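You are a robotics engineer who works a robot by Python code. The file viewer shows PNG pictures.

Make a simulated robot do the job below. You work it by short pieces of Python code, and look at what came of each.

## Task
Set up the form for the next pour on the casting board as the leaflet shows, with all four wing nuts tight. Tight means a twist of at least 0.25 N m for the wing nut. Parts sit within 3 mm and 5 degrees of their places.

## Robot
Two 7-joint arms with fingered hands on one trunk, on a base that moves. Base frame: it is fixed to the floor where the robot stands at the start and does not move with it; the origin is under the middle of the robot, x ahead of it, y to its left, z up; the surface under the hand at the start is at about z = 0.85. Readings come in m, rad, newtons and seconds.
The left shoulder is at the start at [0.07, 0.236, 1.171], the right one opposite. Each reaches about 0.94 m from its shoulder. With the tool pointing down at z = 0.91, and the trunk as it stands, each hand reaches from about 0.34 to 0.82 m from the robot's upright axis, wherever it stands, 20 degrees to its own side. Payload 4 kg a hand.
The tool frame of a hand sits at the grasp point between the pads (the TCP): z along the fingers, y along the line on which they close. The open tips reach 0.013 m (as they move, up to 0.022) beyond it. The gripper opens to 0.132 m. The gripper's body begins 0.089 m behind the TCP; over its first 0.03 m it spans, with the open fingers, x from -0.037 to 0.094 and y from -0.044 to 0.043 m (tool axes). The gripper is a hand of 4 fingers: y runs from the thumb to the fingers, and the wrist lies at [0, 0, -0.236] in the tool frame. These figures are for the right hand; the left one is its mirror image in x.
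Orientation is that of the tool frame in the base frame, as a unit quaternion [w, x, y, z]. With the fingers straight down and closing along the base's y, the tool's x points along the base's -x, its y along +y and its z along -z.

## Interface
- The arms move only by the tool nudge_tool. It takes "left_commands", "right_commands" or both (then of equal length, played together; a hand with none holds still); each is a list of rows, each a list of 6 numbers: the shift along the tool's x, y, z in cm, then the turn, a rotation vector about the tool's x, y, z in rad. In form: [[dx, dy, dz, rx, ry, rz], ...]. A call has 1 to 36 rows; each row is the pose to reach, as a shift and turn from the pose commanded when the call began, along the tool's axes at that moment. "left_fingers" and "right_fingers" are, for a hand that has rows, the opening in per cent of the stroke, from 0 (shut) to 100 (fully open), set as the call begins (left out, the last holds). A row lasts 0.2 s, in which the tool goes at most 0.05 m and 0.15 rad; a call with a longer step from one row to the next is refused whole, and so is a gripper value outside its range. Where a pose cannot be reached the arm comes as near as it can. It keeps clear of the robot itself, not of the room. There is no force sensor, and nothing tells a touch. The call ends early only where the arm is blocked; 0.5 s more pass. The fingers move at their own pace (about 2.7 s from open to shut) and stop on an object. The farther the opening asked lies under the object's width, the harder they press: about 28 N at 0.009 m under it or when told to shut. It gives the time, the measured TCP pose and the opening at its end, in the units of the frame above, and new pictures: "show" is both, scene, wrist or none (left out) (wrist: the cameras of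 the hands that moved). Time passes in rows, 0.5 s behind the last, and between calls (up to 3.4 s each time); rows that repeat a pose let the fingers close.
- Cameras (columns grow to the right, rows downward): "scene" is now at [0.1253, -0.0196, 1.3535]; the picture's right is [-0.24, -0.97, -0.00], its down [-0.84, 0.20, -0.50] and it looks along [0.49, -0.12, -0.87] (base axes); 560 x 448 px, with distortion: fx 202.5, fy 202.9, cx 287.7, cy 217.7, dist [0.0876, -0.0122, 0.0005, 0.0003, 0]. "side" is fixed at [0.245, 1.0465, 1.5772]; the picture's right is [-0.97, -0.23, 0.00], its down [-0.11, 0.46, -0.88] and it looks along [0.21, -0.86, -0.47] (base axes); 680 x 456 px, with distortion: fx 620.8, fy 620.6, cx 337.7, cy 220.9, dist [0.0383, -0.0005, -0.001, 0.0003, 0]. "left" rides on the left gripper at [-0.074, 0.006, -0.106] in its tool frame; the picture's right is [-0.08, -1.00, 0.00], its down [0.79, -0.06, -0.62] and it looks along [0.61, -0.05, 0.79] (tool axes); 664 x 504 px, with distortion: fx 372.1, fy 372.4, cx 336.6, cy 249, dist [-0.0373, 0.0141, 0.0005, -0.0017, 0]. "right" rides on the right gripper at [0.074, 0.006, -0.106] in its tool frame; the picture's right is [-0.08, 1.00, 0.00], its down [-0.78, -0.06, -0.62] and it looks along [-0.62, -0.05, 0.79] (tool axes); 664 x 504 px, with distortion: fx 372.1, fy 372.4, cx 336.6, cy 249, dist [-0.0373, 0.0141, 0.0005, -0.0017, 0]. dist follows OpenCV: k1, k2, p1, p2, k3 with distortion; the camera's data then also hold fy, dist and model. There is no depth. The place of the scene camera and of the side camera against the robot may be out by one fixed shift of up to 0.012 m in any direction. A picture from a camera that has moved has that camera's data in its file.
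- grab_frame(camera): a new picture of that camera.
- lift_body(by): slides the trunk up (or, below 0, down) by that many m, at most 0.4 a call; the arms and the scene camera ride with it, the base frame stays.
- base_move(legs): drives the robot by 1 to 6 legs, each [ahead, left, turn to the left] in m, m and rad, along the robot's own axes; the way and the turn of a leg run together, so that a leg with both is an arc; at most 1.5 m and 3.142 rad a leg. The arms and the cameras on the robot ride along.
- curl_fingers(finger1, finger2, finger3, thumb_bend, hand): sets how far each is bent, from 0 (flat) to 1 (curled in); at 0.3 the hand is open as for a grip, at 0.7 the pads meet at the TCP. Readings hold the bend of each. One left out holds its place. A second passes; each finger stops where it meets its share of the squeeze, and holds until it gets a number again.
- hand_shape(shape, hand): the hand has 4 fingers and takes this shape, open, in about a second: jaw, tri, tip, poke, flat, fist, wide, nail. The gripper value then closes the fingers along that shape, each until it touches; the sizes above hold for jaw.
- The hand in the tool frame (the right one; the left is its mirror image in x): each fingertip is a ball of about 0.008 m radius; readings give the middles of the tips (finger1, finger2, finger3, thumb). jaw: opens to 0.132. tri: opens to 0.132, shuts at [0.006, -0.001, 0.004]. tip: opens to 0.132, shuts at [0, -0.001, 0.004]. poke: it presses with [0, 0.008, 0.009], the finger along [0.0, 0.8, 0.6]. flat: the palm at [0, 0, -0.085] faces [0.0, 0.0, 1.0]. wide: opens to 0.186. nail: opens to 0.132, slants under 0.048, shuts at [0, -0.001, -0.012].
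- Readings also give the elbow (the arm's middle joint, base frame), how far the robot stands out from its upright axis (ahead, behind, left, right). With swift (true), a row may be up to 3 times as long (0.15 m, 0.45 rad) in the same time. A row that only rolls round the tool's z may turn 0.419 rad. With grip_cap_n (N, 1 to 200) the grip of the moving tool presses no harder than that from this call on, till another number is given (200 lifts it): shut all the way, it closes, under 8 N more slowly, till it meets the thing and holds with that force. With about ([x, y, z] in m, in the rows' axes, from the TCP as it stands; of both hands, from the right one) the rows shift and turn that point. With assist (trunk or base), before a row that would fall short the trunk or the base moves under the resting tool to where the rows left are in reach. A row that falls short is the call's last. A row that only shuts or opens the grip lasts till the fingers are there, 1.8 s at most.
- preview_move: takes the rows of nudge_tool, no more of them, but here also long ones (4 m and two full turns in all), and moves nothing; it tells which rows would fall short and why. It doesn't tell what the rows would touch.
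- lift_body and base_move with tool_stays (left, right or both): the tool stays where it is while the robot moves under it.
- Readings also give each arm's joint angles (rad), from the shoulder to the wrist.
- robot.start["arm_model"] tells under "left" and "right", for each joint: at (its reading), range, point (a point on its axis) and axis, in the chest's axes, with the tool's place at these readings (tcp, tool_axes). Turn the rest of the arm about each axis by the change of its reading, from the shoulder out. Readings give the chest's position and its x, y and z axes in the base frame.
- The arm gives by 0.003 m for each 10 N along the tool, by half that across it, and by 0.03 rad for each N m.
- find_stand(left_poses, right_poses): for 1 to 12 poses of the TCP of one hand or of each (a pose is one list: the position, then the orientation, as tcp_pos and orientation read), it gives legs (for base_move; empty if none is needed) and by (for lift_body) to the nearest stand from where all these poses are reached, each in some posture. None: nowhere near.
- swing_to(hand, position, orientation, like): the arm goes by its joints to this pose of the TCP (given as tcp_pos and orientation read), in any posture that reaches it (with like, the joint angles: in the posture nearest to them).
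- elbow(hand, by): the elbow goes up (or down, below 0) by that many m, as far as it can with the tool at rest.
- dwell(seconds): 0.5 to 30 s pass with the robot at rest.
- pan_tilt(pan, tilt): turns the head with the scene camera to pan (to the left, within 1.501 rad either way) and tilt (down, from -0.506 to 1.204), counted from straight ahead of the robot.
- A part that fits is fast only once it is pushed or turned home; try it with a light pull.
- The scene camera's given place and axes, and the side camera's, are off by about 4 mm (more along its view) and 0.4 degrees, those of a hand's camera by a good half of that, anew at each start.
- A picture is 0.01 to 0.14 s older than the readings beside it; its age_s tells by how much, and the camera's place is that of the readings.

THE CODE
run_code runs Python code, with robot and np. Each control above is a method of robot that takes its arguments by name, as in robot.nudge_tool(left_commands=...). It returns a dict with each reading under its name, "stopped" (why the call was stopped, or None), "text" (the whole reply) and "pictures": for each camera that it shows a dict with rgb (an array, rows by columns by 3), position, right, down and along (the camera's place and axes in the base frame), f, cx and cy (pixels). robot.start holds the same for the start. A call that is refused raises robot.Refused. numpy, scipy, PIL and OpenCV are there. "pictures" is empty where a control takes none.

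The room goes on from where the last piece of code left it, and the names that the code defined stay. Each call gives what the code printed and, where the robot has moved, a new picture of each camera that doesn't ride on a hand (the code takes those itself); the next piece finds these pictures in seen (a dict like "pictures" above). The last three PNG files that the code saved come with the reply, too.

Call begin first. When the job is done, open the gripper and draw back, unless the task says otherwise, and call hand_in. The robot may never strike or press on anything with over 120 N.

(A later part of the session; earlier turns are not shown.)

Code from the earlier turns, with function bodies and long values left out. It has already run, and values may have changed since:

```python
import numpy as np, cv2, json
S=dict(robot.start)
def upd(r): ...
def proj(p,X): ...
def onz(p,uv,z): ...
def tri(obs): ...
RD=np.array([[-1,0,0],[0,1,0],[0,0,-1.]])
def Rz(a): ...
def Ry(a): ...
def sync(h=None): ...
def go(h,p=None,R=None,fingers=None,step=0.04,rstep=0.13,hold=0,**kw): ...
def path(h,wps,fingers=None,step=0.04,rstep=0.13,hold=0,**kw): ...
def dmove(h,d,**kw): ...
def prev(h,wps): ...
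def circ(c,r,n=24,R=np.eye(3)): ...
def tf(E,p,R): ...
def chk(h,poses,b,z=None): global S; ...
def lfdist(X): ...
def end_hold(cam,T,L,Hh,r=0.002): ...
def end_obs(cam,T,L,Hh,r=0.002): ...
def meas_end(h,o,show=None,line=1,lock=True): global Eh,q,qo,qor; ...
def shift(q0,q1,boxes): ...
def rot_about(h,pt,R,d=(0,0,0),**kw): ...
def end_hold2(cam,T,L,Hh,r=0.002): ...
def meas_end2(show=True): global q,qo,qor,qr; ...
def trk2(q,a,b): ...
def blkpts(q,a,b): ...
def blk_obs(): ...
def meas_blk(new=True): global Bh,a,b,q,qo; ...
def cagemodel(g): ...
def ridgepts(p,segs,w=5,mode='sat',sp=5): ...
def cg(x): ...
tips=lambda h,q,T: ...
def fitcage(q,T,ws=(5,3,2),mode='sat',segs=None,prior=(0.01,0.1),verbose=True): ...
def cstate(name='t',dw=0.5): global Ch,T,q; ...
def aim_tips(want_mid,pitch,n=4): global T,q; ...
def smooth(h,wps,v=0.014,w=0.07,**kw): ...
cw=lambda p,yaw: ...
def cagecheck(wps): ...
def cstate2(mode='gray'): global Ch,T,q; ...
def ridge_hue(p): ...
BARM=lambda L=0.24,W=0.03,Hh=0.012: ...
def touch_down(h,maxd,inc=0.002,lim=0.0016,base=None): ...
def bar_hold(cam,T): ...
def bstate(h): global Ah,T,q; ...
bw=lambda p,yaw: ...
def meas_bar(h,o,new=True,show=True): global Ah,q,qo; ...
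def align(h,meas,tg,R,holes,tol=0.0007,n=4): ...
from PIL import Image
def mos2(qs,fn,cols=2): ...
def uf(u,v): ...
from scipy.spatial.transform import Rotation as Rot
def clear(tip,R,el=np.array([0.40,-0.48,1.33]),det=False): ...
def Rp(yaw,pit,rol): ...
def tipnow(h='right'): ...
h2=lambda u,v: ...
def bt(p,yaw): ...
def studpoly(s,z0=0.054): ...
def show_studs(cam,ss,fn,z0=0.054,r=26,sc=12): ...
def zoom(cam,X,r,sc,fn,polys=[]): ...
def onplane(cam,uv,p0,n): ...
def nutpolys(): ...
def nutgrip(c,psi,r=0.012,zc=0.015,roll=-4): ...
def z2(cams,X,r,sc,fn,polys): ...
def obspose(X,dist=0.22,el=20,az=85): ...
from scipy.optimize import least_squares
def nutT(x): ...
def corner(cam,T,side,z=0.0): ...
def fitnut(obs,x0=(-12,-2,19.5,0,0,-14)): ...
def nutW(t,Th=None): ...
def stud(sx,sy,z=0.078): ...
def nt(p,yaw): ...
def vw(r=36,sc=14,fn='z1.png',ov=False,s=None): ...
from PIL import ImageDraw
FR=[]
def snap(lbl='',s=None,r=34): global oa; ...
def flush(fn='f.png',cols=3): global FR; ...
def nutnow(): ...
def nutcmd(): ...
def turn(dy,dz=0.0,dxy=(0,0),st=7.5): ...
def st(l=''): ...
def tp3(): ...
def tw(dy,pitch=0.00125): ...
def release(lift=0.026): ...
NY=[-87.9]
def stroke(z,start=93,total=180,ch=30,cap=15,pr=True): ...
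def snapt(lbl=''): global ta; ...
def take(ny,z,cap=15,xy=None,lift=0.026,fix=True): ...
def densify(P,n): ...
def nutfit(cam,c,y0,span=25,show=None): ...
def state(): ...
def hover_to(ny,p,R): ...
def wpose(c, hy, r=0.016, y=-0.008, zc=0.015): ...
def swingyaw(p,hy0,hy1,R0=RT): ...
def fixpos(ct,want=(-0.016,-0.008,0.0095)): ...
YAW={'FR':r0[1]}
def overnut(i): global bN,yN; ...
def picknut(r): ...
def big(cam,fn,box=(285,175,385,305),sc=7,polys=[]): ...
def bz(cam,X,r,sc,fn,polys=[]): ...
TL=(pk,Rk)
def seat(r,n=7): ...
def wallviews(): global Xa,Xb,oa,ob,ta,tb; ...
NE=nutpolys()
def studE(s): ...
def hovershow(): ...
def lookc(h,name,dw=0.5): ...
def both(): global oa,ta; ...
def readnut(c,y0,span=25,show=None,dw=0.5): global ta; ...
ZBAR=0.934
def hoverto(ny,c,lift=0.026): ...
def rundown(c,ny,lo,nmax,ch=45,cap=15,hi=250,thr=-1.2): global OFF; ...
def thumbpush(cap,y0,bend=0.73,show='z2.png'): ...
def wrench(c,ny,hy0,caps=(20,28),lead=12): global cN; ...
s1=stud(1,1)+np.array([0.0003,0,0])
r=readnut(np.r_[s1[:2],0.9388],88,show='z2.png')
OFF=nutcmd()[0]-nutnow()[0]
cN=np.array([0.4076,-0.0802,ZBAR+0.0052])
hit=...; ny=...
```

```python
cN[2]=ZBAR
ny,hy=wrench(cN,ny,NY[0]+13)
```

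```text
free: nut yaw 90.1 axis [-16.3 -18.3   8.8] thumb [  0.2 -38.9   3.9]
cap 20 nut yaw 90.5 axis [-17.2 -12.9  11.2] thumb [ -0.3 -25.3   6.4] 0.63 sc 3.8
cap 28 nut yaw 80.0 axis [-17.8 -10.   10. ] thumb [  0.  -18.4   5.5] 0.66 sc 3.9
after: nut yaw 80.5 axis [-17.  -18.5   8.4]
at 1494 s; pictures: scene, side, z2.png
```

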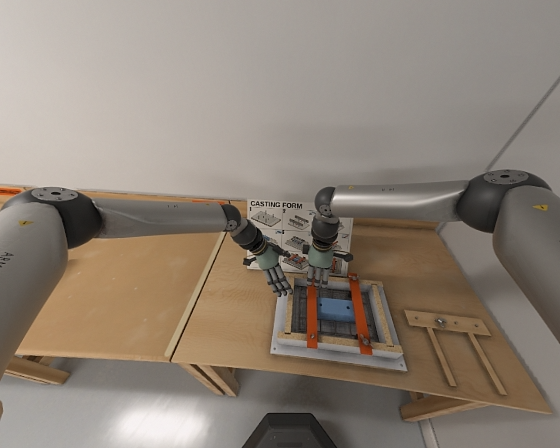

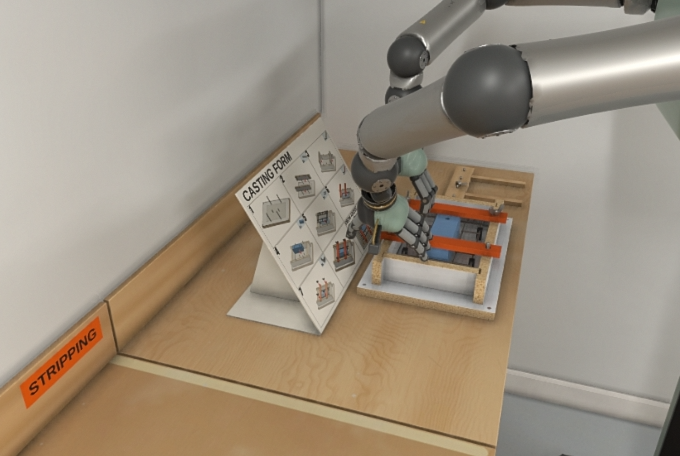

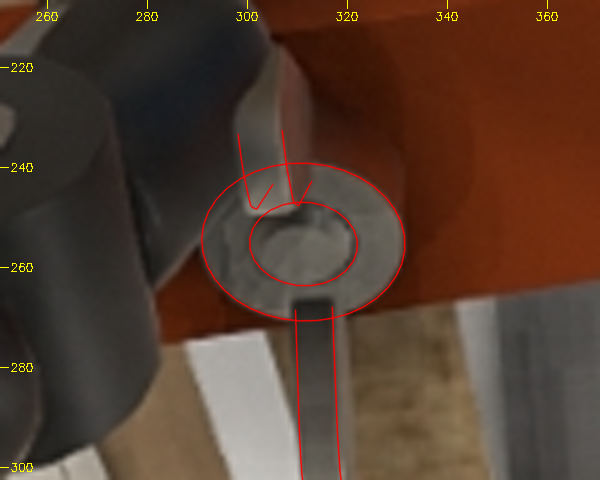

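```python
YAW['FL']=ny
dmove('right',[0,-0.01,0.04],step=0.01,verbose=False)
sync()
go('left',np.array([0.30,0.10,1.06]),Rz(90)@RD@Ry(-15))
upd(robot.nudge_tool(right_commands=[[0]*6],right_fingers=70,grip_cap_n=15))
path('right',[(np.array([0.33,-0.35,1.02]),Rz(85)@RD),(np.array([0.292,-0.50,0.98]),Rz(85)@RD),(np.array([0.292,-0.515,0.915]),Rz(85)@RD)])
v2=lookc('right','v2x',dw=0.7)
go('right',np.array([0.285,-0.505,0.915]),Rz(-5)@RD,rstep=0.14)
v1=lookc('right','v1x',dw=0.7)
X=np.array([0.291,-0.505,0.87])
bz(v1,X,60,8,'z1.png',tf(NE,*TL)); bz(v2,X,60,8,'z2.png',tf(NE,*TL))
```

```text
left at [0.3006, 0.0987, 1.0582] err [ 0.6 -1.3 -1.8] [-0.13 -0.06 -0.17] w 0.1321 t 1497.7
right at [0.2917, -0.5151, 0.9153] err [-0.3 -0.1  0.3] [ 0.    0.   -0.27] w 0.0905 t 1503.4
right at [0.2853, -0.5067, 0.9146] err [ 0.3 -1.7 -0.4] [ 0.24  0.22 -0.16] w 0.0905 t 1506.9
at 1508 s; pictures: scene, side, z1.png, z2.png
```

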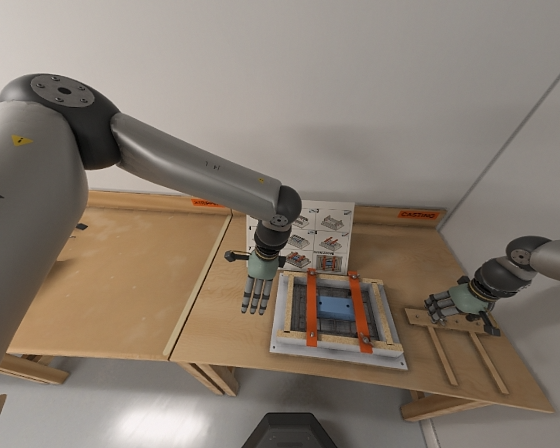

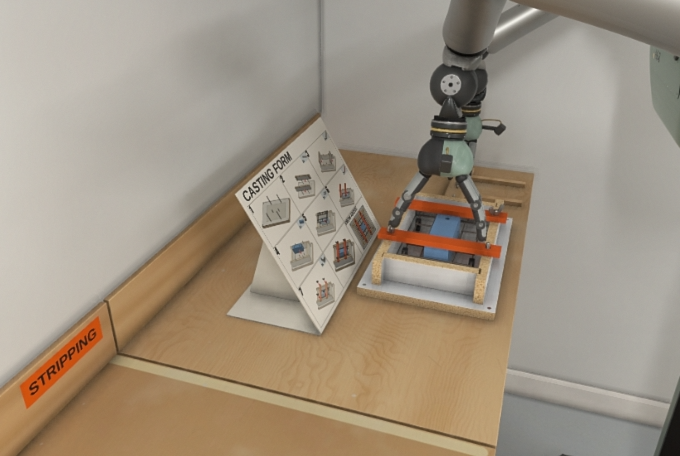

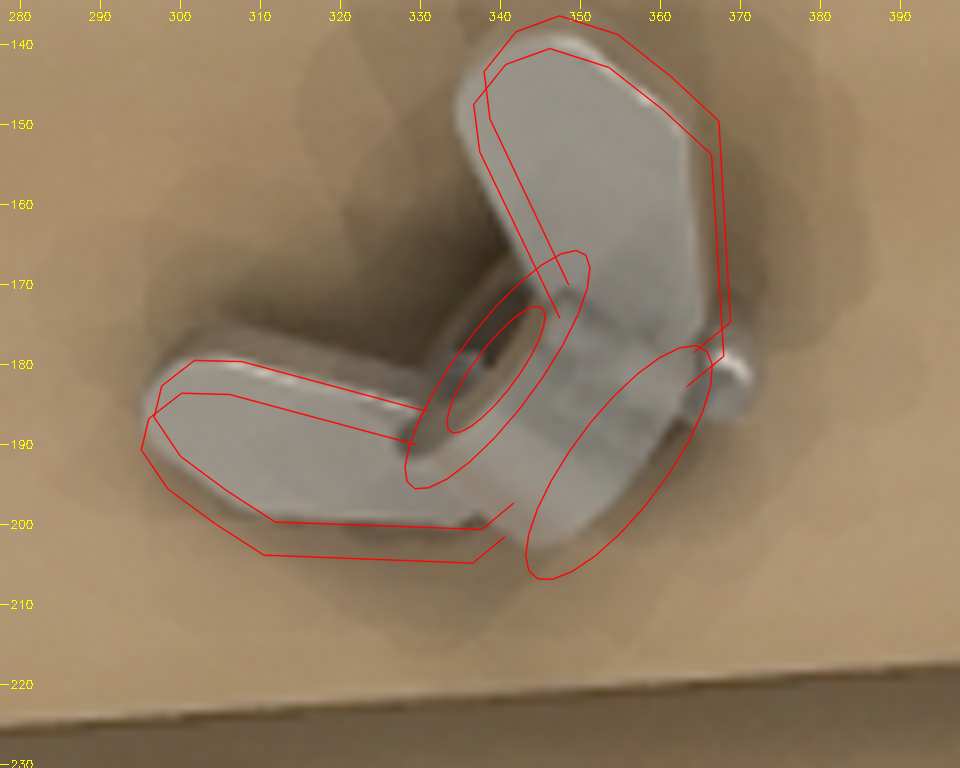

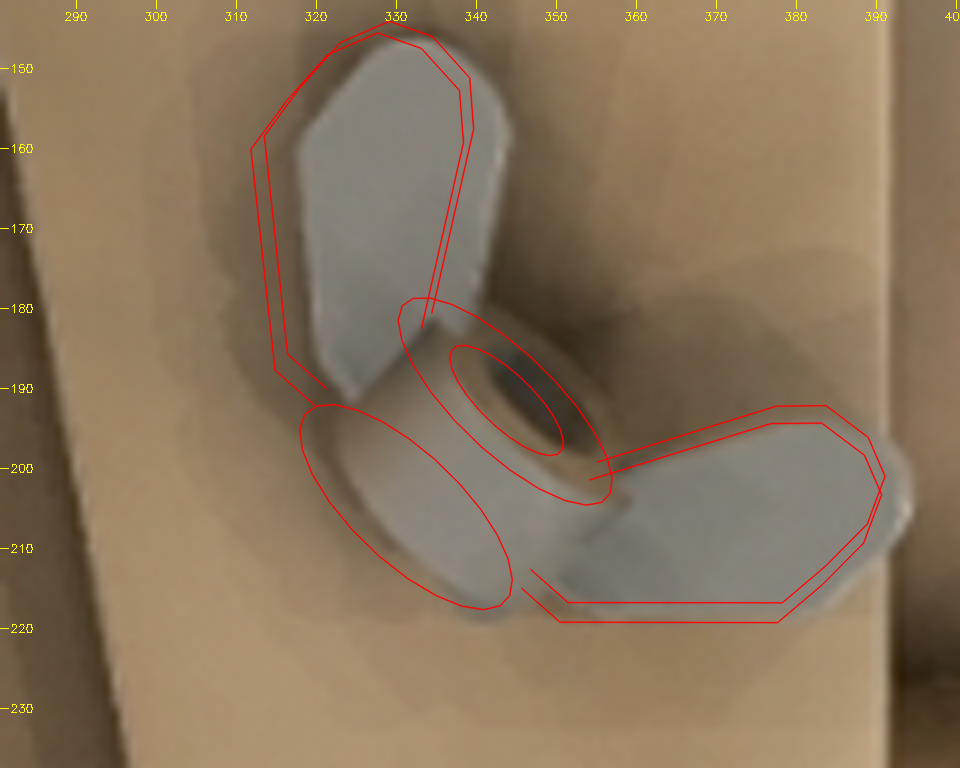

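```python
def fit6(obs,T0):
    def T_(x): return (T0[0]+x[:3]/1000,Rot.from_rotvec(np.radians(x[3:])).as_matrix()@T0[1])
    def res(x):
        T=T_(x); return np.concatenate([np.ravel(proj(c,T[0]+T[1]@(np.array(m)/1000)))-np.array(uv) for c,L in obs for m,uv in L])
    s=least_squares(res,np.zeros(6)); print(np.round(s.x,1),np.round(s.fun,1)); return T_(s.x)
L1=[((20,-1.5,10.5),(363.5,152)),((11,-1.5,1.5),(365.3,174.5)),((-20,-1.5,10.5),(310.5,199.5)),((-11,-1.5,1.5),(335,200.7)),((7.9,-1.5,9),(348,170.8)),((-7.9,-1.5,9),(329.5,191.3))]
L2=[((-20,-1.5,10.5),(317.7,160)),((-11,-1.5,1.5),(320,187)),((20,-1.5,10.5),(382,219)),((11,-1.5,1.5),(355,218.5)),((7.9,-1.5,9),(359.3,204)),((-7.9,-1.5,9),(334.5,181.2))]
TL=fit6([(v1,L1),(v2,L2)],TL); print(TL[0],TL[1].round(3))
for s_ in (1,-1): print(TL[0]+TL[1]@np.array([0.02*s_,0,0.014]))
bz(v1,X,55,5,'z1.png',tf(NE,*TL)); bz(v2,X,55,5,'z2.png',tf(NE,*TL))
ax=TL[1][:,2]; psi=np.degrees(np.arctan2(-ax[1],-ax[0])); print(psi)
pc=TL[0]+ax*0.014
for b in [(-0.15,0,0),(-0.15,0.06,0),(-0.2,0.0,0)]:
    chk('right',[(pc+np.array([0,0,0.003]),Rz(psi)@RD@Ry(-a)) for a in (25,40)]+[(np.array([0.42,-0.45,0.868]),Rz(y)@RD@Ry(50)) for y in (41,90,135,180)],b)
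print((Rz(psi)@RD@Ry(-40)).round(2))
```

```text
[-2.5 -0.   0.1 -0.7  6.8  3.2] [-0.   0.2  1.2  0.9 -0.3  0.9  1.5 -0.4  0.2 -0.4 -2.4 -2.2 -1.9 -0.3 -0.3  0.1  0.2  0.7  0.3  0.5  1.1 -0.  -0.2 -0.8]
[ 0.2943 -0.4985  0.87  ] [[-0.639 -0.282 -0.715]
 [ 0.696  0.183 -0.694]
 [ 0.327 -0.942  0.079]]
[ 0.2715 -0.4943  0.8776]
[ 0.2971 -0.5221  0.8646]
44.148410246953304
(-0.15, 0, 0) [(0.97, 1.5, -0.7), (1.03, 1.4, -0.6), None, (0.07, 0.7, -1.0), (0.64, 1.6, -2.0), (0.22, 1.6, 2.8)] [-0.56, -0.55, -0.29, -0.33, -0.46, -0.51]
(-0.15, 0.06, 0) [(0.93, 1.3, -0.8), (1.03, 1.2, -0.7), None, (0.17, 0.7, -1.2), (0.65, 1.5, -2.2), (0.21, 1.4, 2.8)] [-0.49, -0.48, -0.26, -0.28, -0.42, -0.46]
(-0.2, 0.0, 0) [(0.86, 1.4, -0.7), (1.08, 1.3, -0.7), None, (0.39, 0.4, -1.7), (0.68, 1.4, -2.0), (0.4, 1.4, 2.6)] [-0.54, -0.54, -0.28, -0.25, -0.43, -0.49]
[[-0.55 -0.7   0.46]
 [-0.53  0.72  0.45]
 [-0.64  0.   -0.77]]
at 1508 s; pictures: z1.png, z2.png
```

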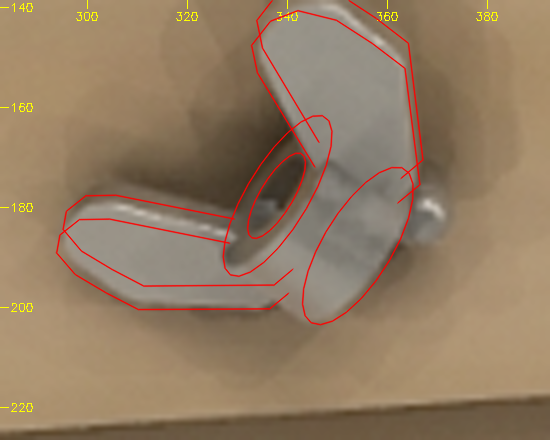

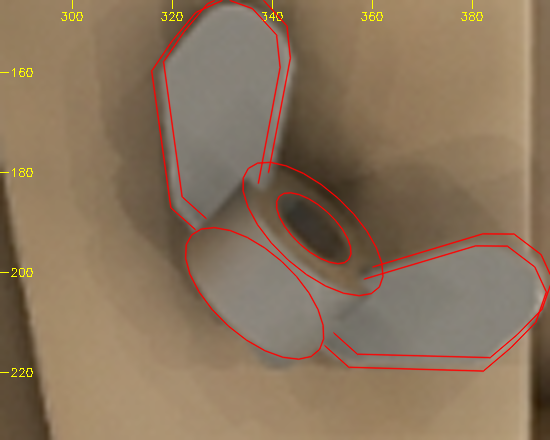

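```python
upd(robot.hand_shape(shape='tip',hand='right'))
upd(robot.nudge_tool(right_commands=[[0]*6]*3,right_fingers=45,grip_cap_n=10))
f2=np.array(S['right_fingertips'][1]); print(S['right_fingertips'])
lobe=TL[0]+TL[1]@np.array([0.015,-0.0015,0.014]); print(lobe)
Rv=Rz(44)@RD
pP=lobe+np.array([0,0,0.010+0.006])-Rv@f2
go('right',pP+np.array([0,0,0.01]),Rv,rstep=0.14)
ta=lookc('right','ta'); dmove('right',pP-ta['tp'],verbose=False)
def snapw(X,lbl='',r=70,sc=3):
    global ta
    ta=lookc('right','ta'); uv=np.ravel(proj(ta,X)); u0,v0=int(uv[0]),int(uv[1])
    im=Image.fromarray(ta['rgb']).crop((u0-r,v0-r,u0+r,v0+r)).resize((2*r*sc,2*r*sc),Image.BICUBIC).point(lambda x:min(255,int(255*(x/255)**0.75*1.1)))
    ImageDraw.Draw(im).text((4,4),lbl,fill=(255,255,0)); FR.append(im)
    return ta['tp']+ta['tR']@np.array(S['right_fingertips'][1])
Xn=np.array([0.285,-0.505,0.872])
print(snapw(Xn,'0'))
for k in range(2):
    dmove('right',[0,0,-0.003],verbose=False); print(snapw(Xn,str(k+1)))
flush('g.png')
```

```text
[[0.0227, 0.1, -0.0095], [0.0001, 0.0362, 0.0056], [-0.0227, 0.1014, -0.0116], [0.0, -0.0399, 0.0037]]
[ 0.2751 -0.498   0.8774]
right at [0.2995, -0.5249, 0.9078] err [-0.8 -0.9 -1.2] [ 0.26 -0.02 -0.31] w 0.0597 t 1514.0
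[ 0.2762 -0.498   0.8942]
[ 0.275  -0.4982  0.8919]
[ 0.2753 -0.4997  0.8901]
at 1518 s; pictures: scene, side, g.png
```

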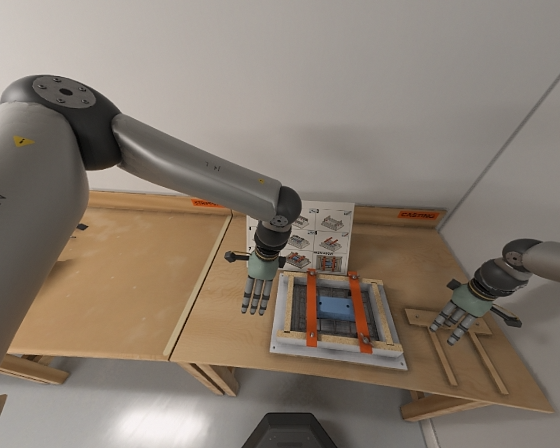

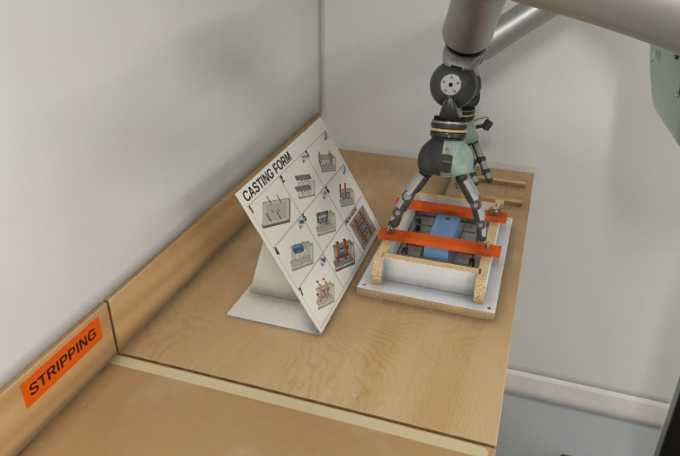

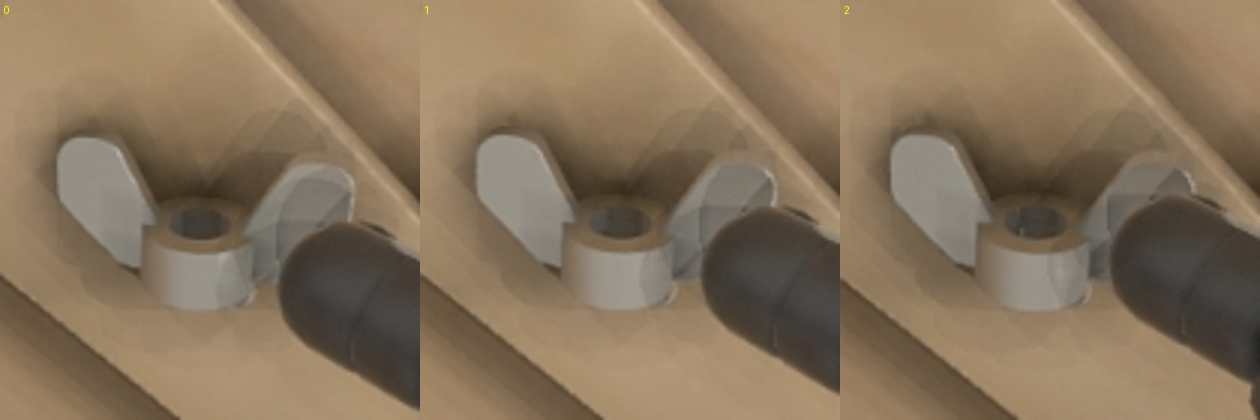

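```python
for k in range(4):
    dmove('right',np.array([0,0,-0.0025])+(Rv@np.array([0,-0.001,0]) if k==0 else 0),verbose=False); print(snapw(Xn,str(k+1)))
flush('g.png',cols=2)
```

```text
[ 0.2755 -0.4999  0.8862]
[ 0.2755 -0.499   0.8841]
[ 0.2766 -0.5006  0.8809]
[ 0.277  -0.5     0.8786]
at 1522 s; pictures: scene, side, g.png
```

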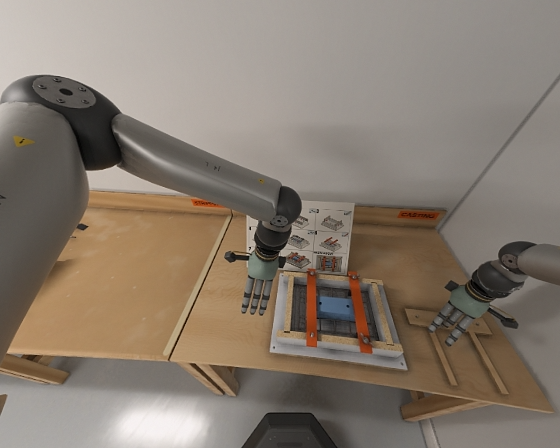

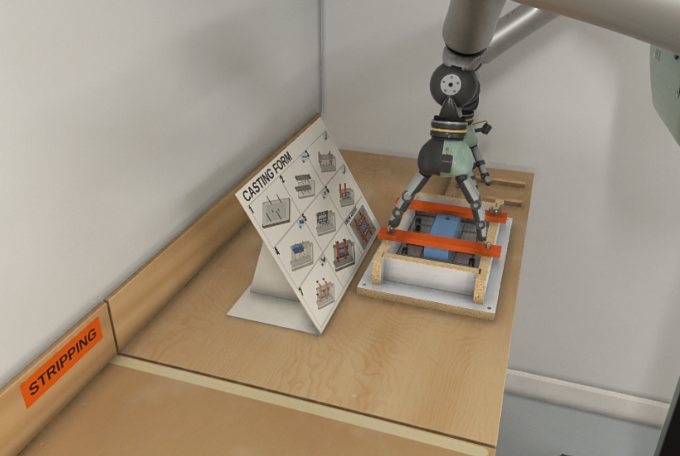

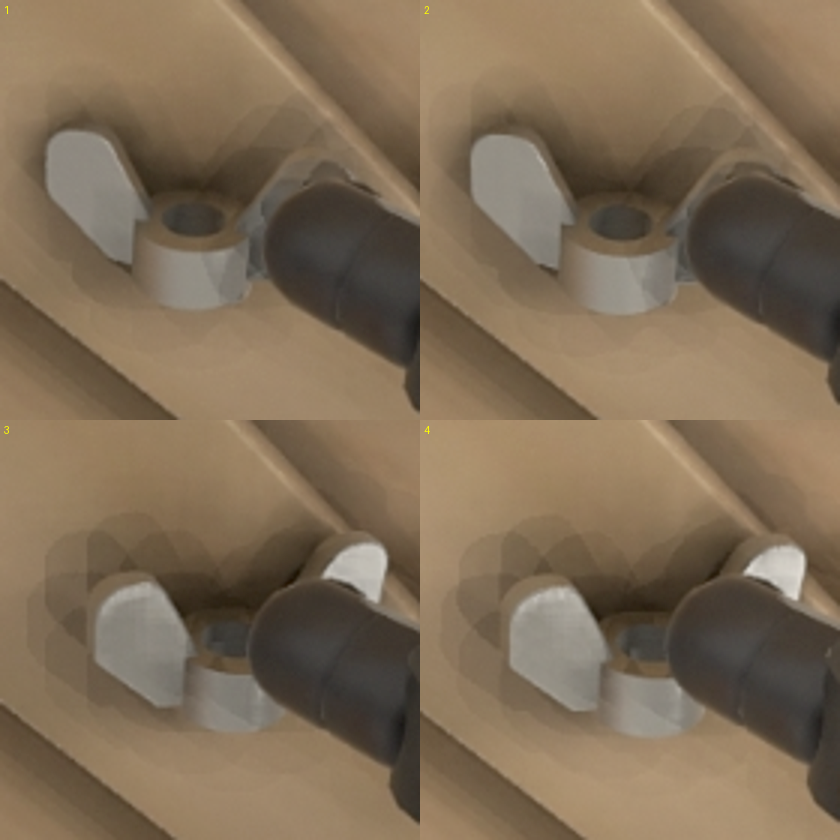

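```python
dmove('right',[0,0,0.02],step=0.005,verbose=False)
go('right',np.array([0.285,-0.51,0.915]),Rz(85)@RD,fingers=70,rstep=0.14)
v2=lookc('right','v2x',dw=0.7)
go('right',np.array([0.278,-0.50,0.915]),Rz(-5)@RD,rstep=0.14)
v1=lookc('right','v1x',dw=0.7)
X=np.array([0.284,-0.502,0.87])
bz(v1,X,60,8,'z1.png'); bz(v2,X,60,8,'z2.png')
```

```text
right at [0.284, -0.5098, 0.9143] err [-1.   0.2 -0.7] [ 0.    0.   -0.11] w 0.0905 t 1524.6
right at [0.2767, -0.5013, 0.9156] err [-1.3 -1.3  0.6] [ 0.12  0.11 -0.27] w 0.0905 t 1528.1
at 1529 s; pictures: scene, side, z1.png, z2.png
```

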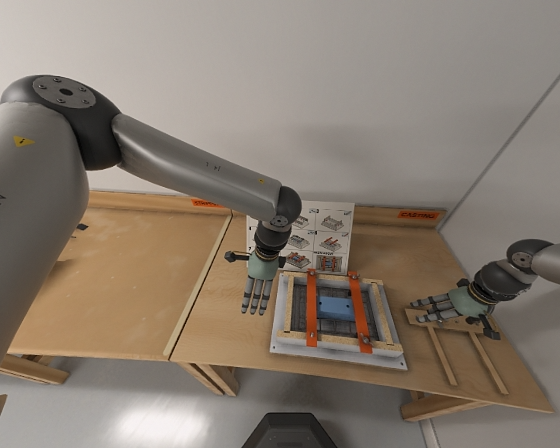

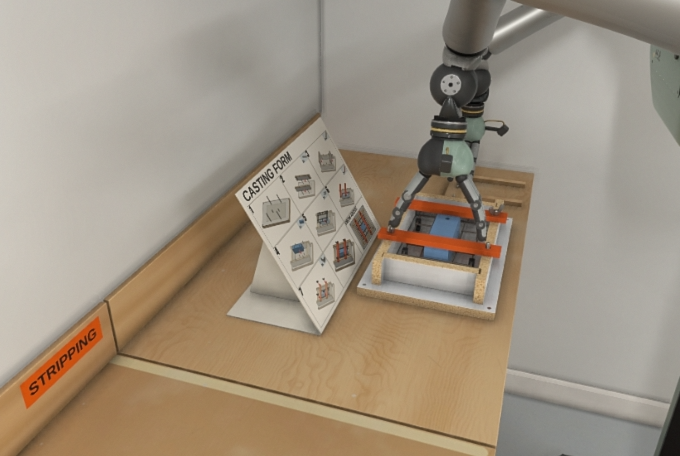

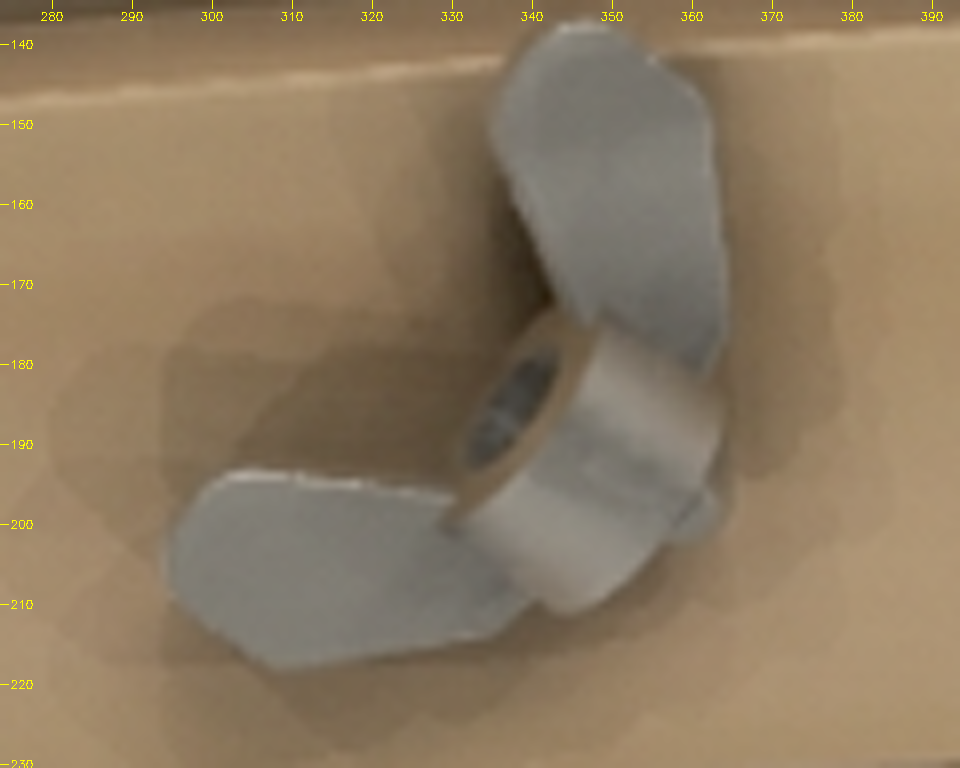

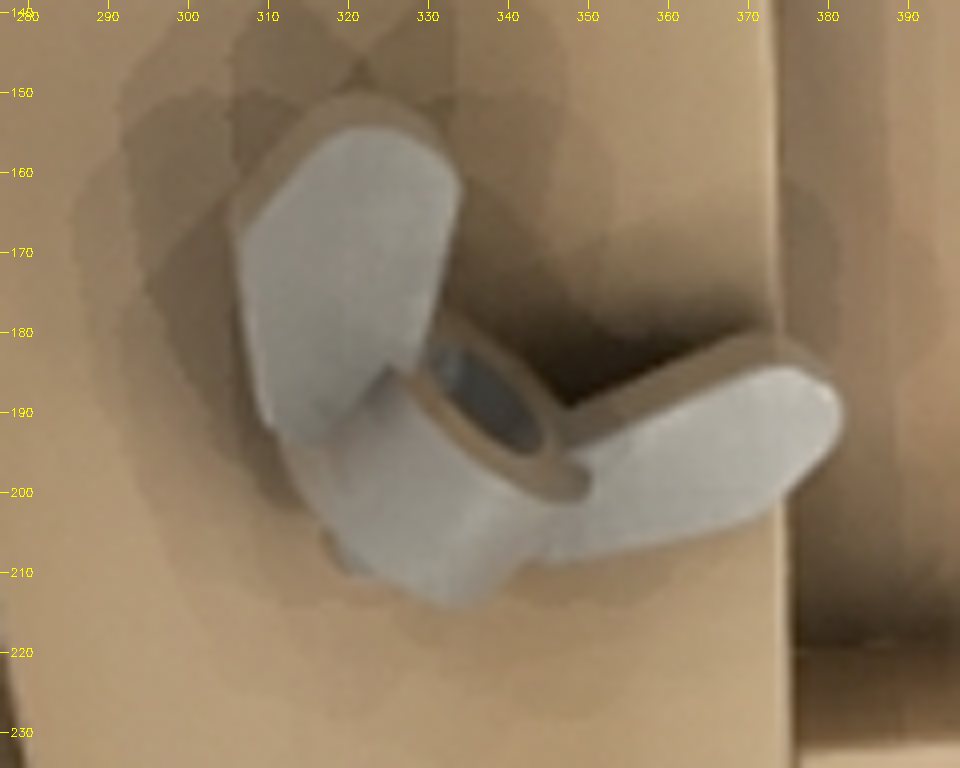

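```python
L1=[((19.6,-1.5,10.5),(362.2,148.5)),((11,-1.5,1.5),(364.3,174.5)),((-19.6,-1.5,10.5),(307.5,218.3)),((-11,-1.5,1.5),(335,213.8)),((7.9,-1.5,9),(348.7,174)),((-7.9,-1.5,9),(329.5,200))]
L2=[((-19.6,-1.5,10.5),(306.5,168.5)),((-11,-1.5,1.5),(309.5,191)),((19.6,-1.5,10.5),(370,203.3)),((11,-1.5,1.5),(347,209)),((7.9,-1.5,9),(350.5,198.5)),((-7.9,-1.5,9),(325.5,184.3))]
TL=fit6([(v1,L1),(v2,L2)],(TL[0]+np.array([-0.003,0.003,0]),TL[1]@Rz(38))); print(TL[0],TL[1].round(3))
for s_ in (1,-1): print(TL[0]+TL[1]@np.array([0.0198*s_,0,0.014]))
print('edge',onz(v2,(373.3,150),0.862),onz(v2,(375.7,230),0.862),onz(v1,(280,147),0.862),onz(v1,(390,138.7),0.862))
bz(v1,X,55,5,'z1.png',tf(NE,*TL)); bz(v2,X,55,5,'z2.png',tf(NE,*TL))
Image.fromarray(v2['rgb']).resize((996,756),Image.LANCZOS).save('t.png')
```

```text
[-0.2 -0.1 -0.8  1.   1.8 -5.2] [-0.4 -1.1 -0.1  0.3  0.5 -0.8 -0.7 -0.9 -1.  -3.1 -3.5 -0.9 -1.   2.1 -1.1  1.  -0.   2.2 -2.6  1.1 -0.1 -0.4 -1.  -0.1]
[ 0.2911 -0.4956  0.8692] [[-0.624  0.117 -0.773]
 [ 0.725 -0.281 -0.628]
 [-0.291 -0.953  0.091]]
[ 0.268  -0.49    0.8647]
[ 0.2927 -0.5188  0.8762]
edge [[ 0.2658 -0.5135  0.862 ]] [[ 0.2694 -0.47    0.862 ]] [[ 0.2661 -0.5234  0.862 ]] [[ 0.2703 -0.4748  0.862 ]]
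at 1529 s; pictures: z1.png, z2.png, t.png
```

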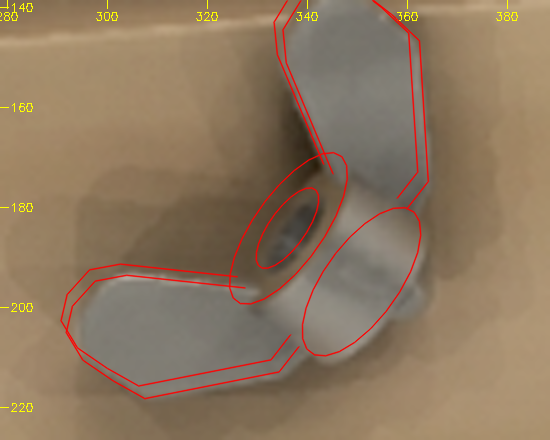

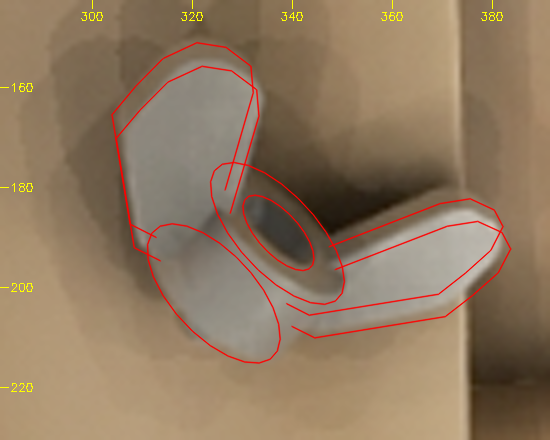

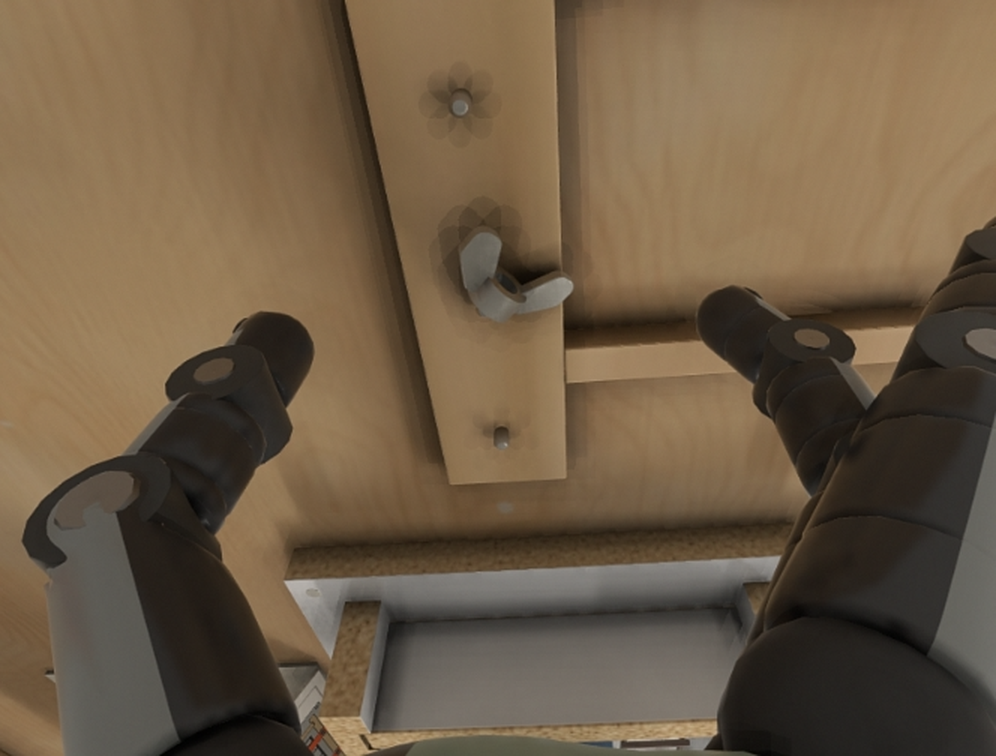

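```python
pp={}
for k,(a,b) in {'Pc':((362.2,148.5),(370,203.3)),'Pe':((350.5,138.3),(381.3,192.5)),'Qc':((307.5,218.3),(306.5,168.5)),'Qe':((295.5,209),(317.5,156.2)),'Pr':((364.3,174.5),(347,209)),'Qr':((335,213.8),(309.5,191))}.items():
    pp[k],e=tri([(v1,a),(v2,b)]); print(k,np.round(pp[k],4),e)
xl=(pp['Pc']+pp['Pe']-pp['Qc']-pp['Qe'])/2; print(np.linalg.norm(xl),xl/np.linalg.norm(xl))
zl=(pp['Pe']+pp['Qe']-pp['Pr']-pp['Qr'])/2; print(np.linalg.norm(zl),zl/np.linalg.norm(zl))
for uv in [(566,347),(567,381),(700,340),(700,373)]: print(onz(v2,(uv[0]/1.5,uv[1]/1.5),0.860))
upd(robot.curl_fingers(finger1=1.0,finger3=1.0,hand='right')); upd(robot.dwell(seconds=1.0)); print(S['right_fingertips'],S['right_bend'])
ta=lookc('right','ta'); Image.fromarray(ta['rgb']).resize((996,756),Image.LANCZOS).save('t.png')
```

```text
Pc [ 0.2709 -0.4878  0.865 ] [[-0.9, -1.1], [-0.9, 1.0]]
Pe [ 0.2653 -0.4924  0.8648] [[-1.6, -1.8], [-1.5, 1.6]]
Qc [ 0.2949 -0.5165  0.8774] [[-0.8, -0.9], [-0.8, 1.0]]
Qe [ 0.2894 -0.5209  0.8769] [[-0.8, -0.9], [-0.9, 1.0]]
Pr [ 0.2821 -0.4884  0.868 ] [[-0.8, -1.0], [-0.8, 0.9]]
Qr [ 0.2965 -0.5041  0.8741] [[-0.8, -1.0], [-0.9, 1.1]]
0.03929198867623541 [-0.6107  0.7282 -0.3109]
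0.015840222210256452 [-0.755  -0.6557 -0.0091]
[[ 0.2686 -0.4676  0.86  ]]
[[ 0.2698 -0.4523  0.86  ]]
[[ 0.2223 -0.4627  0.86  ]]
[[ 0.2217 -0.4478  0.86  ]]
[[0.0228, 0.0609, 0.0106], [0.0002, 0.0544, 0.0053], [-0.0235, 0.0615, 0.0105], [0.0, -0.0562, 0.004]] [0.37, 0.42, 0.36, 0.39]
at 1531 s; pictures: scene, side, t.png
```

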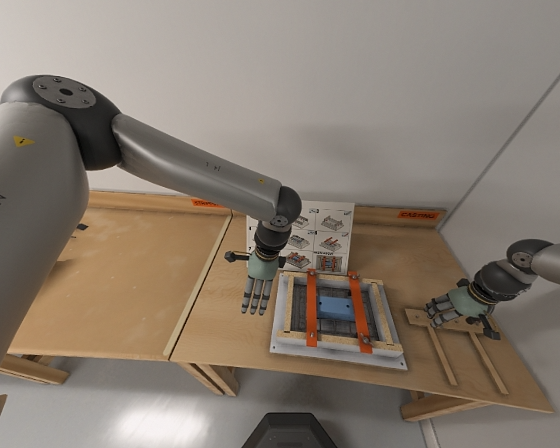

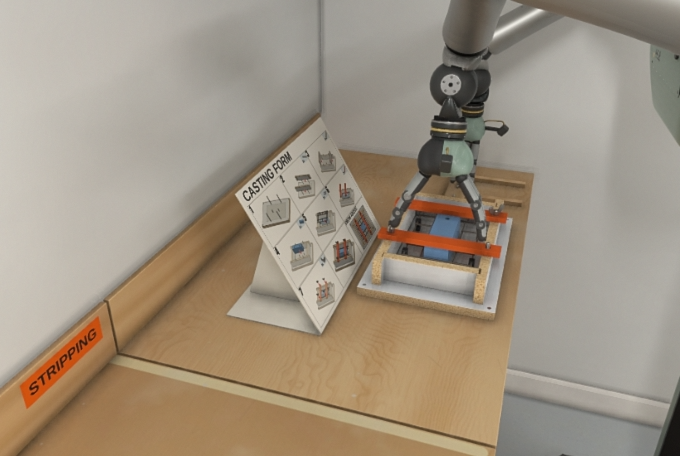

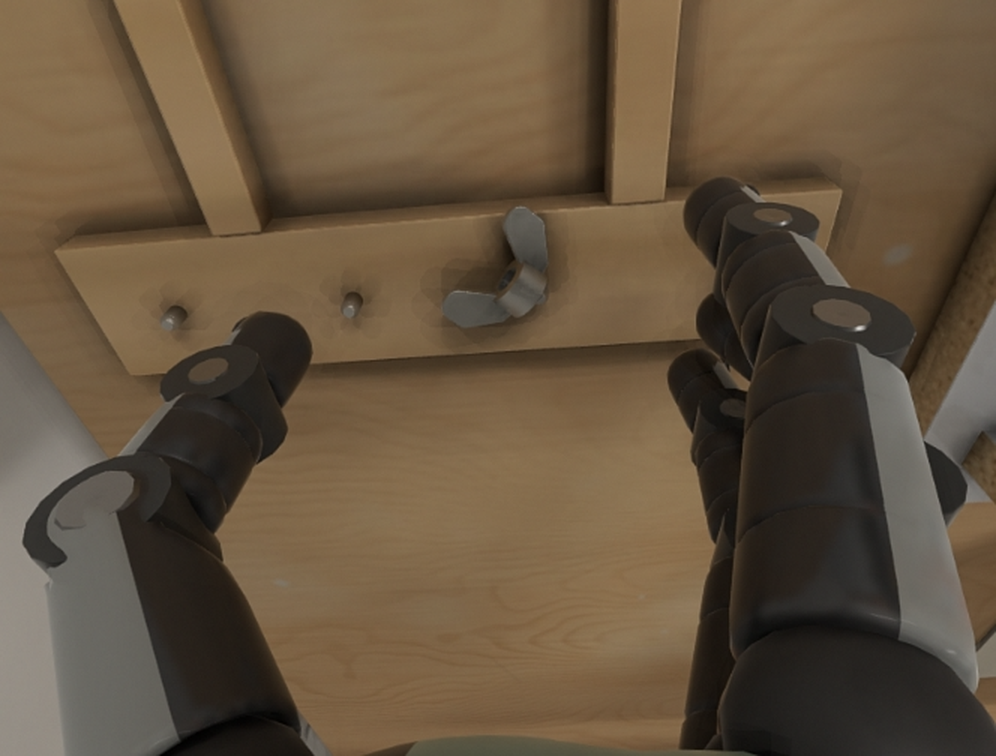

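```python
dmove('right',[0,0,0.02],verbose=False,grip_cap_n=20)
print(S['right_bend'])
upd(robot.curl_fingers(finger1=1.0,finger3=1.0,hand='right')); print(S['right_bend'])
for k in range(3):
    upd(robot.dwell(seconds=1.5)); print(S['right_bend'],S['right_fingertips'])
ta=lookc('right','ta'); Image.fromarray(ta['rgb']).resize((996,756),Image.LANCZOS).save('t.png')
```

```text
[0.58, 0.42, 0.58, 0.44]
[0.78, 0.42, 0.79, 0.44]
[0.88, 0.42, 0.88, 0.44] [[0.0239, -0.0208, -0.02], [0.0002, 0.0544, 0.0053], [-0.0232, -0.0203, -0.0191], [0.0, -0.0562, 0.004]]
[0.97, 0.42, 0.97, 0.38] [[0.0222, -0.0233, -0.0374], [0.0002, 0.0544, 0.0053], [-0.0229, -0.0232, -0.0378], [0.0001, -0.0549, 0.003]]
[1.0, 0.42, 1.0, 0.35] [[0.0225, -0.022, -0.0444], [0.0002, 0.0544, 0.0053], [-0.0232, -0.0218, -0.0438], [0.0002, -0.0564, 0.0044]]
at 1538 s; pictures: scene, side, t.png
```

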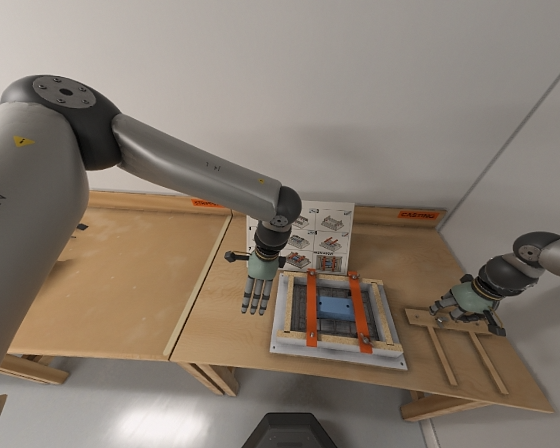

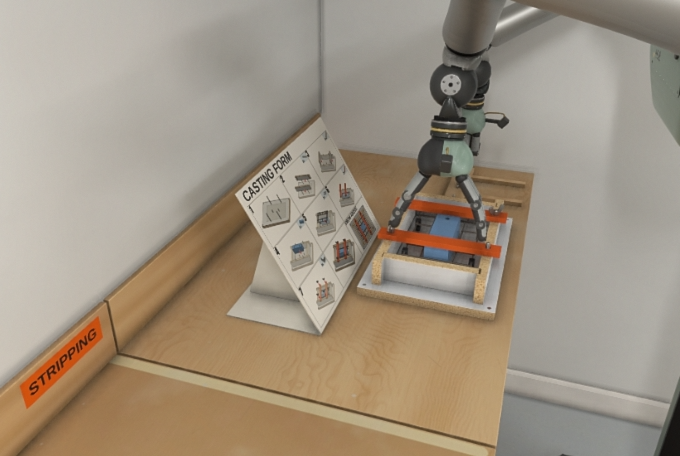

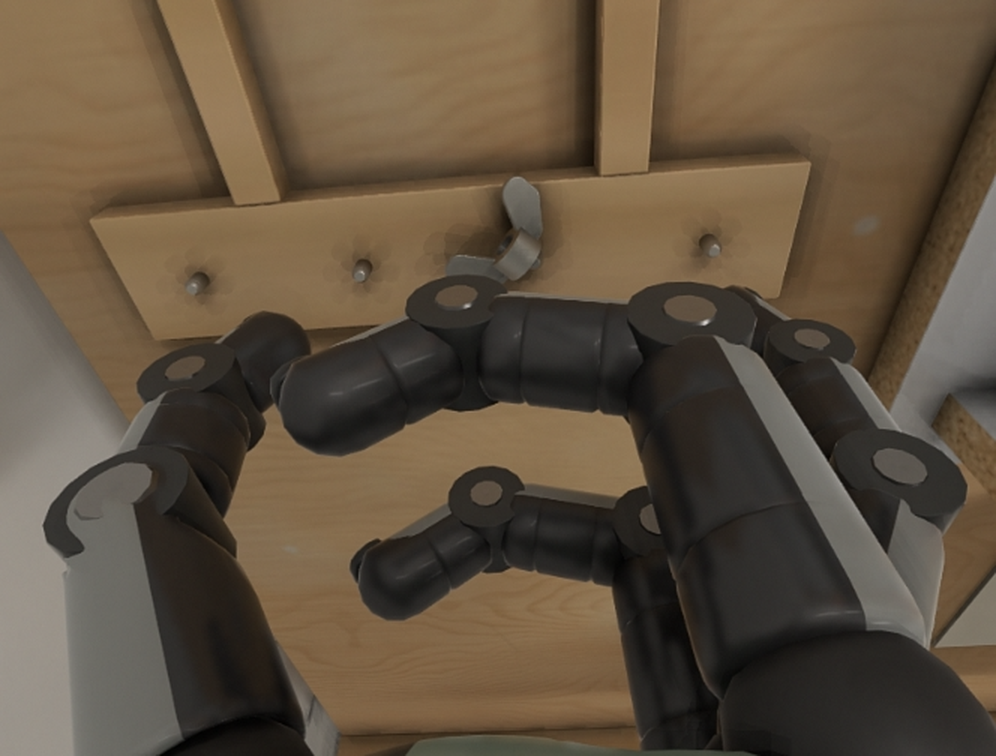

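```python
dmove('right',[0,0,0.03],verbose=False)
upd(robot.hand_shape(shape='tip',hand='right')); upd(robot.dwell(seconds=2))
upd(robot.nudge_tool(right_commands=[[0]*6]*2,right_fingers=45,grip_cap_n=12)); upd(robot.dwell(seconds=1))
upd(robot.curl_fingers(finger1=0,finger3=0,finger2=0.52,thumb_bend=0.59,hand='right')); upd(robot.dwell(seconds=2))
print(S['right_fingertips'],S['right_bend'])
def nrm(v): return np.array(v,float)/np.linalg.norm(v)
def pickR(al,tilt=16):
    hdir=nrm([0.6107,-0.7282,0]); y=hdir*np.cos(np.radians(tilt))+np.array([0,0,np.sin(np.radians(tilt))])
    zn=np.array([hdir[1],-hdir[0],0]); n=np.cross(zn,y); n*=np.sign(n[2])
    z=-np.cos(np.radians(al))*n-np.sin(np.radians(al))*zn
    return np.c_[np.cross(y,z),y,z],zn,n
Rk_,zn,nn=pickR(40); print(Rk_.round(3),zn,nn)
TH=np.array([0.2595,-0.4821,0.862])
pk_=TH-Rk_@np.array(S['right_fingertips'][3]); print(pk_,pk_+Rk_@np.array([0,0,-0.236]))
for b in [(-0.15,0,0),(-0.15,0.05,0)]:
    chk('right',[(pk_,Rk_),(pk_+np.array([0,0,0.06]),Rk_)]+[(np.array([0.285,-0.523,0.88]),Rz(y)@RD@Ry(-50)) for y in (-5,20,40)],b)
print(S['right_joint angles'])
```

```text
[[0.0236, 0.1005, -0.0097], [0.0002, 0.0379, 0.0046], [-0.0231, 0.1042, -0.0146], [-0.0007, -0.028, 0.0045]] [0.02, 0.52, 0.0, 0.59]
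[[ 0.473  0.618  0.628]
 [ 0.628 -0.737  0.251]
 [ 0.618  0.276 -0.736]] [-0.7662 -0.6426  0.    ] [-0.1771  0.2112  0.9613]
[ 0.2743 -0.5034  0.8735] [ 0.126  -0.5627  1.0472]
(-0.15, 0, 0) [(0.6, 1.6, 2.4), (0.59, 1.8, 2.4), (0.78, 1.7, -0.1), (0.97, 1.5, -0.3), (1.02, 1.3, -0.5)] [-0.56, -0.58, -0.56, -0.56, -0.55]
(-0.15, 0.05, 0) [(0.56, 1.5, 2.4), (0.58, 1.7, 2.4), (0.9, 1.6, -0.0), (0.97, 1.4, -0.2), (1.03, 1.1, -0.4)] [-0.51, -0.53, -0.51, -0.51, -0.48]
[1.433, 1.361, -1.819, 1.709, -1.194, -0.08, 0.429]
at 1548 s; pictures: scene, side
```

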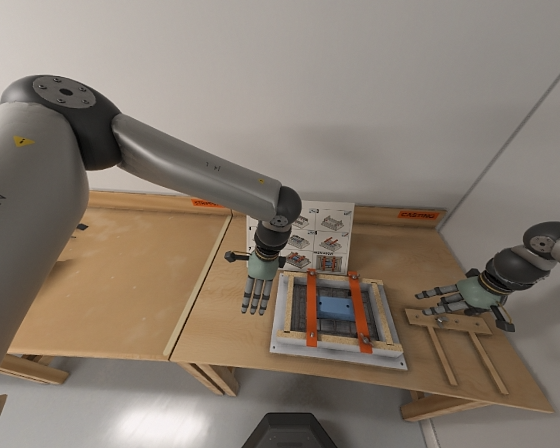

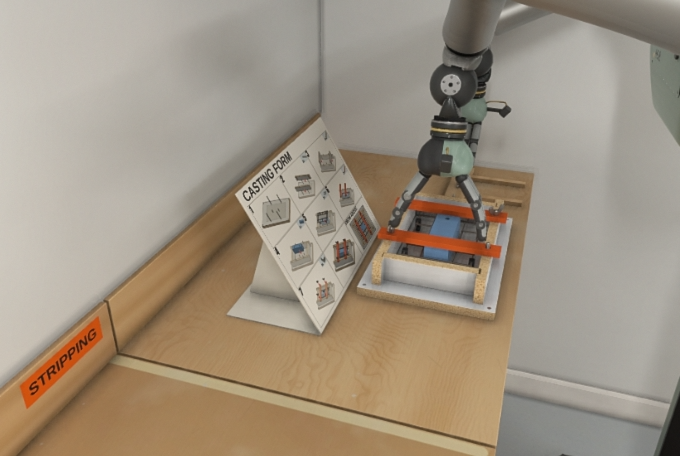

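```python
sync('right')
wps=[(np.array([0.28,-0.49,0.97]),Rz(-70)@RD),(np.array([0.28,-0.49,0.96]),Rz(-135)@RD@Ry(15)),(pk_+np.array([0,0,0.06]),Rk_)]
print(prev('right',wps)['text'][:300])
path('right',wps,rstep=0.14); print(S['right_elbow'],S['right_joint angles'])
go('right',pk_+np.array([0,0,0.025]),Rk_,step=0.01)
ta=lookc('right','ta',dw=0.7); print(ta['tp']-pk_)
WO=np.array([(8,1.5),(10.8,1.5),(19.5,10.3),(19.6,14),(19.5,17.3),(18.3,19.8),(16.2,20.7),(13.4,20.4),(11.4,18.6),(6.4,9.2)])/1000; NE=nutpolys()
xn=nrm(xl); zn2=nrm(zl-xn*(zl@xn)); Rn=np.c_[xn,np.cross(zn2,xn),zn2]
cn=(pp['Pc']+pp['Qc'])/2-zn2*0.0103+Rn[:,1]*0.0015*np.sign(-Rn[2,1]); TL=(cn,Rn); print(TL)
Image.fromarray(ta['rgb']).resize((996,756),Image.LANCZOS).save('t.png')
bz(ta,cn+zn2*0.012,110,5,'z1.png',tf(NE,*TL)+[circ(TH,0.0087)])
```

```text
every row is in reach
right fingertips at the last pose, as now bent (base frame): [[0.34, -0.568, 0.984], [0.3, -0.532, 0.941], [0.318, -0.6, 0.959], [0.259, -0.483, 0.923]]
every row is in reach
right fingertips at the last pose, as now bent (base frame): [[0.34, -0.568, 0.984], [0.3, -0.532, 0.941], [0.318, -0.6, 0.959], [0.259, -0.483, 0.923]]
right at [0.2737, -0.5056, 0.934] err [-0.6 -2.2  0.5] [ 0.03 -0.01 -0.35] w 0.1175 t 1553.1
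[-0.0939, -0.5852, 1.4012] [0.963, 1.695, -1.911, 1.836, 0.072, 0.101, 2.391]
right at [0.2733, -0.5056, 0.898] err [-1.  -2.2 -0.5] [ 0.03 -0.01 -0.35] w 0.1198 t 1554.3
[-0.0002 -0.0016  0.0243]
(array([ 0.2911, -0.4958,  0.8699]), array([[-0.6107,  0.2105, -0.7633],
       [ 0.7282, -0.2292, -0.6459],
       [-0.3109, -0.9503, -0.0133]]))
at 1555 s; pictures: scene, side, t.png, z1.png
```

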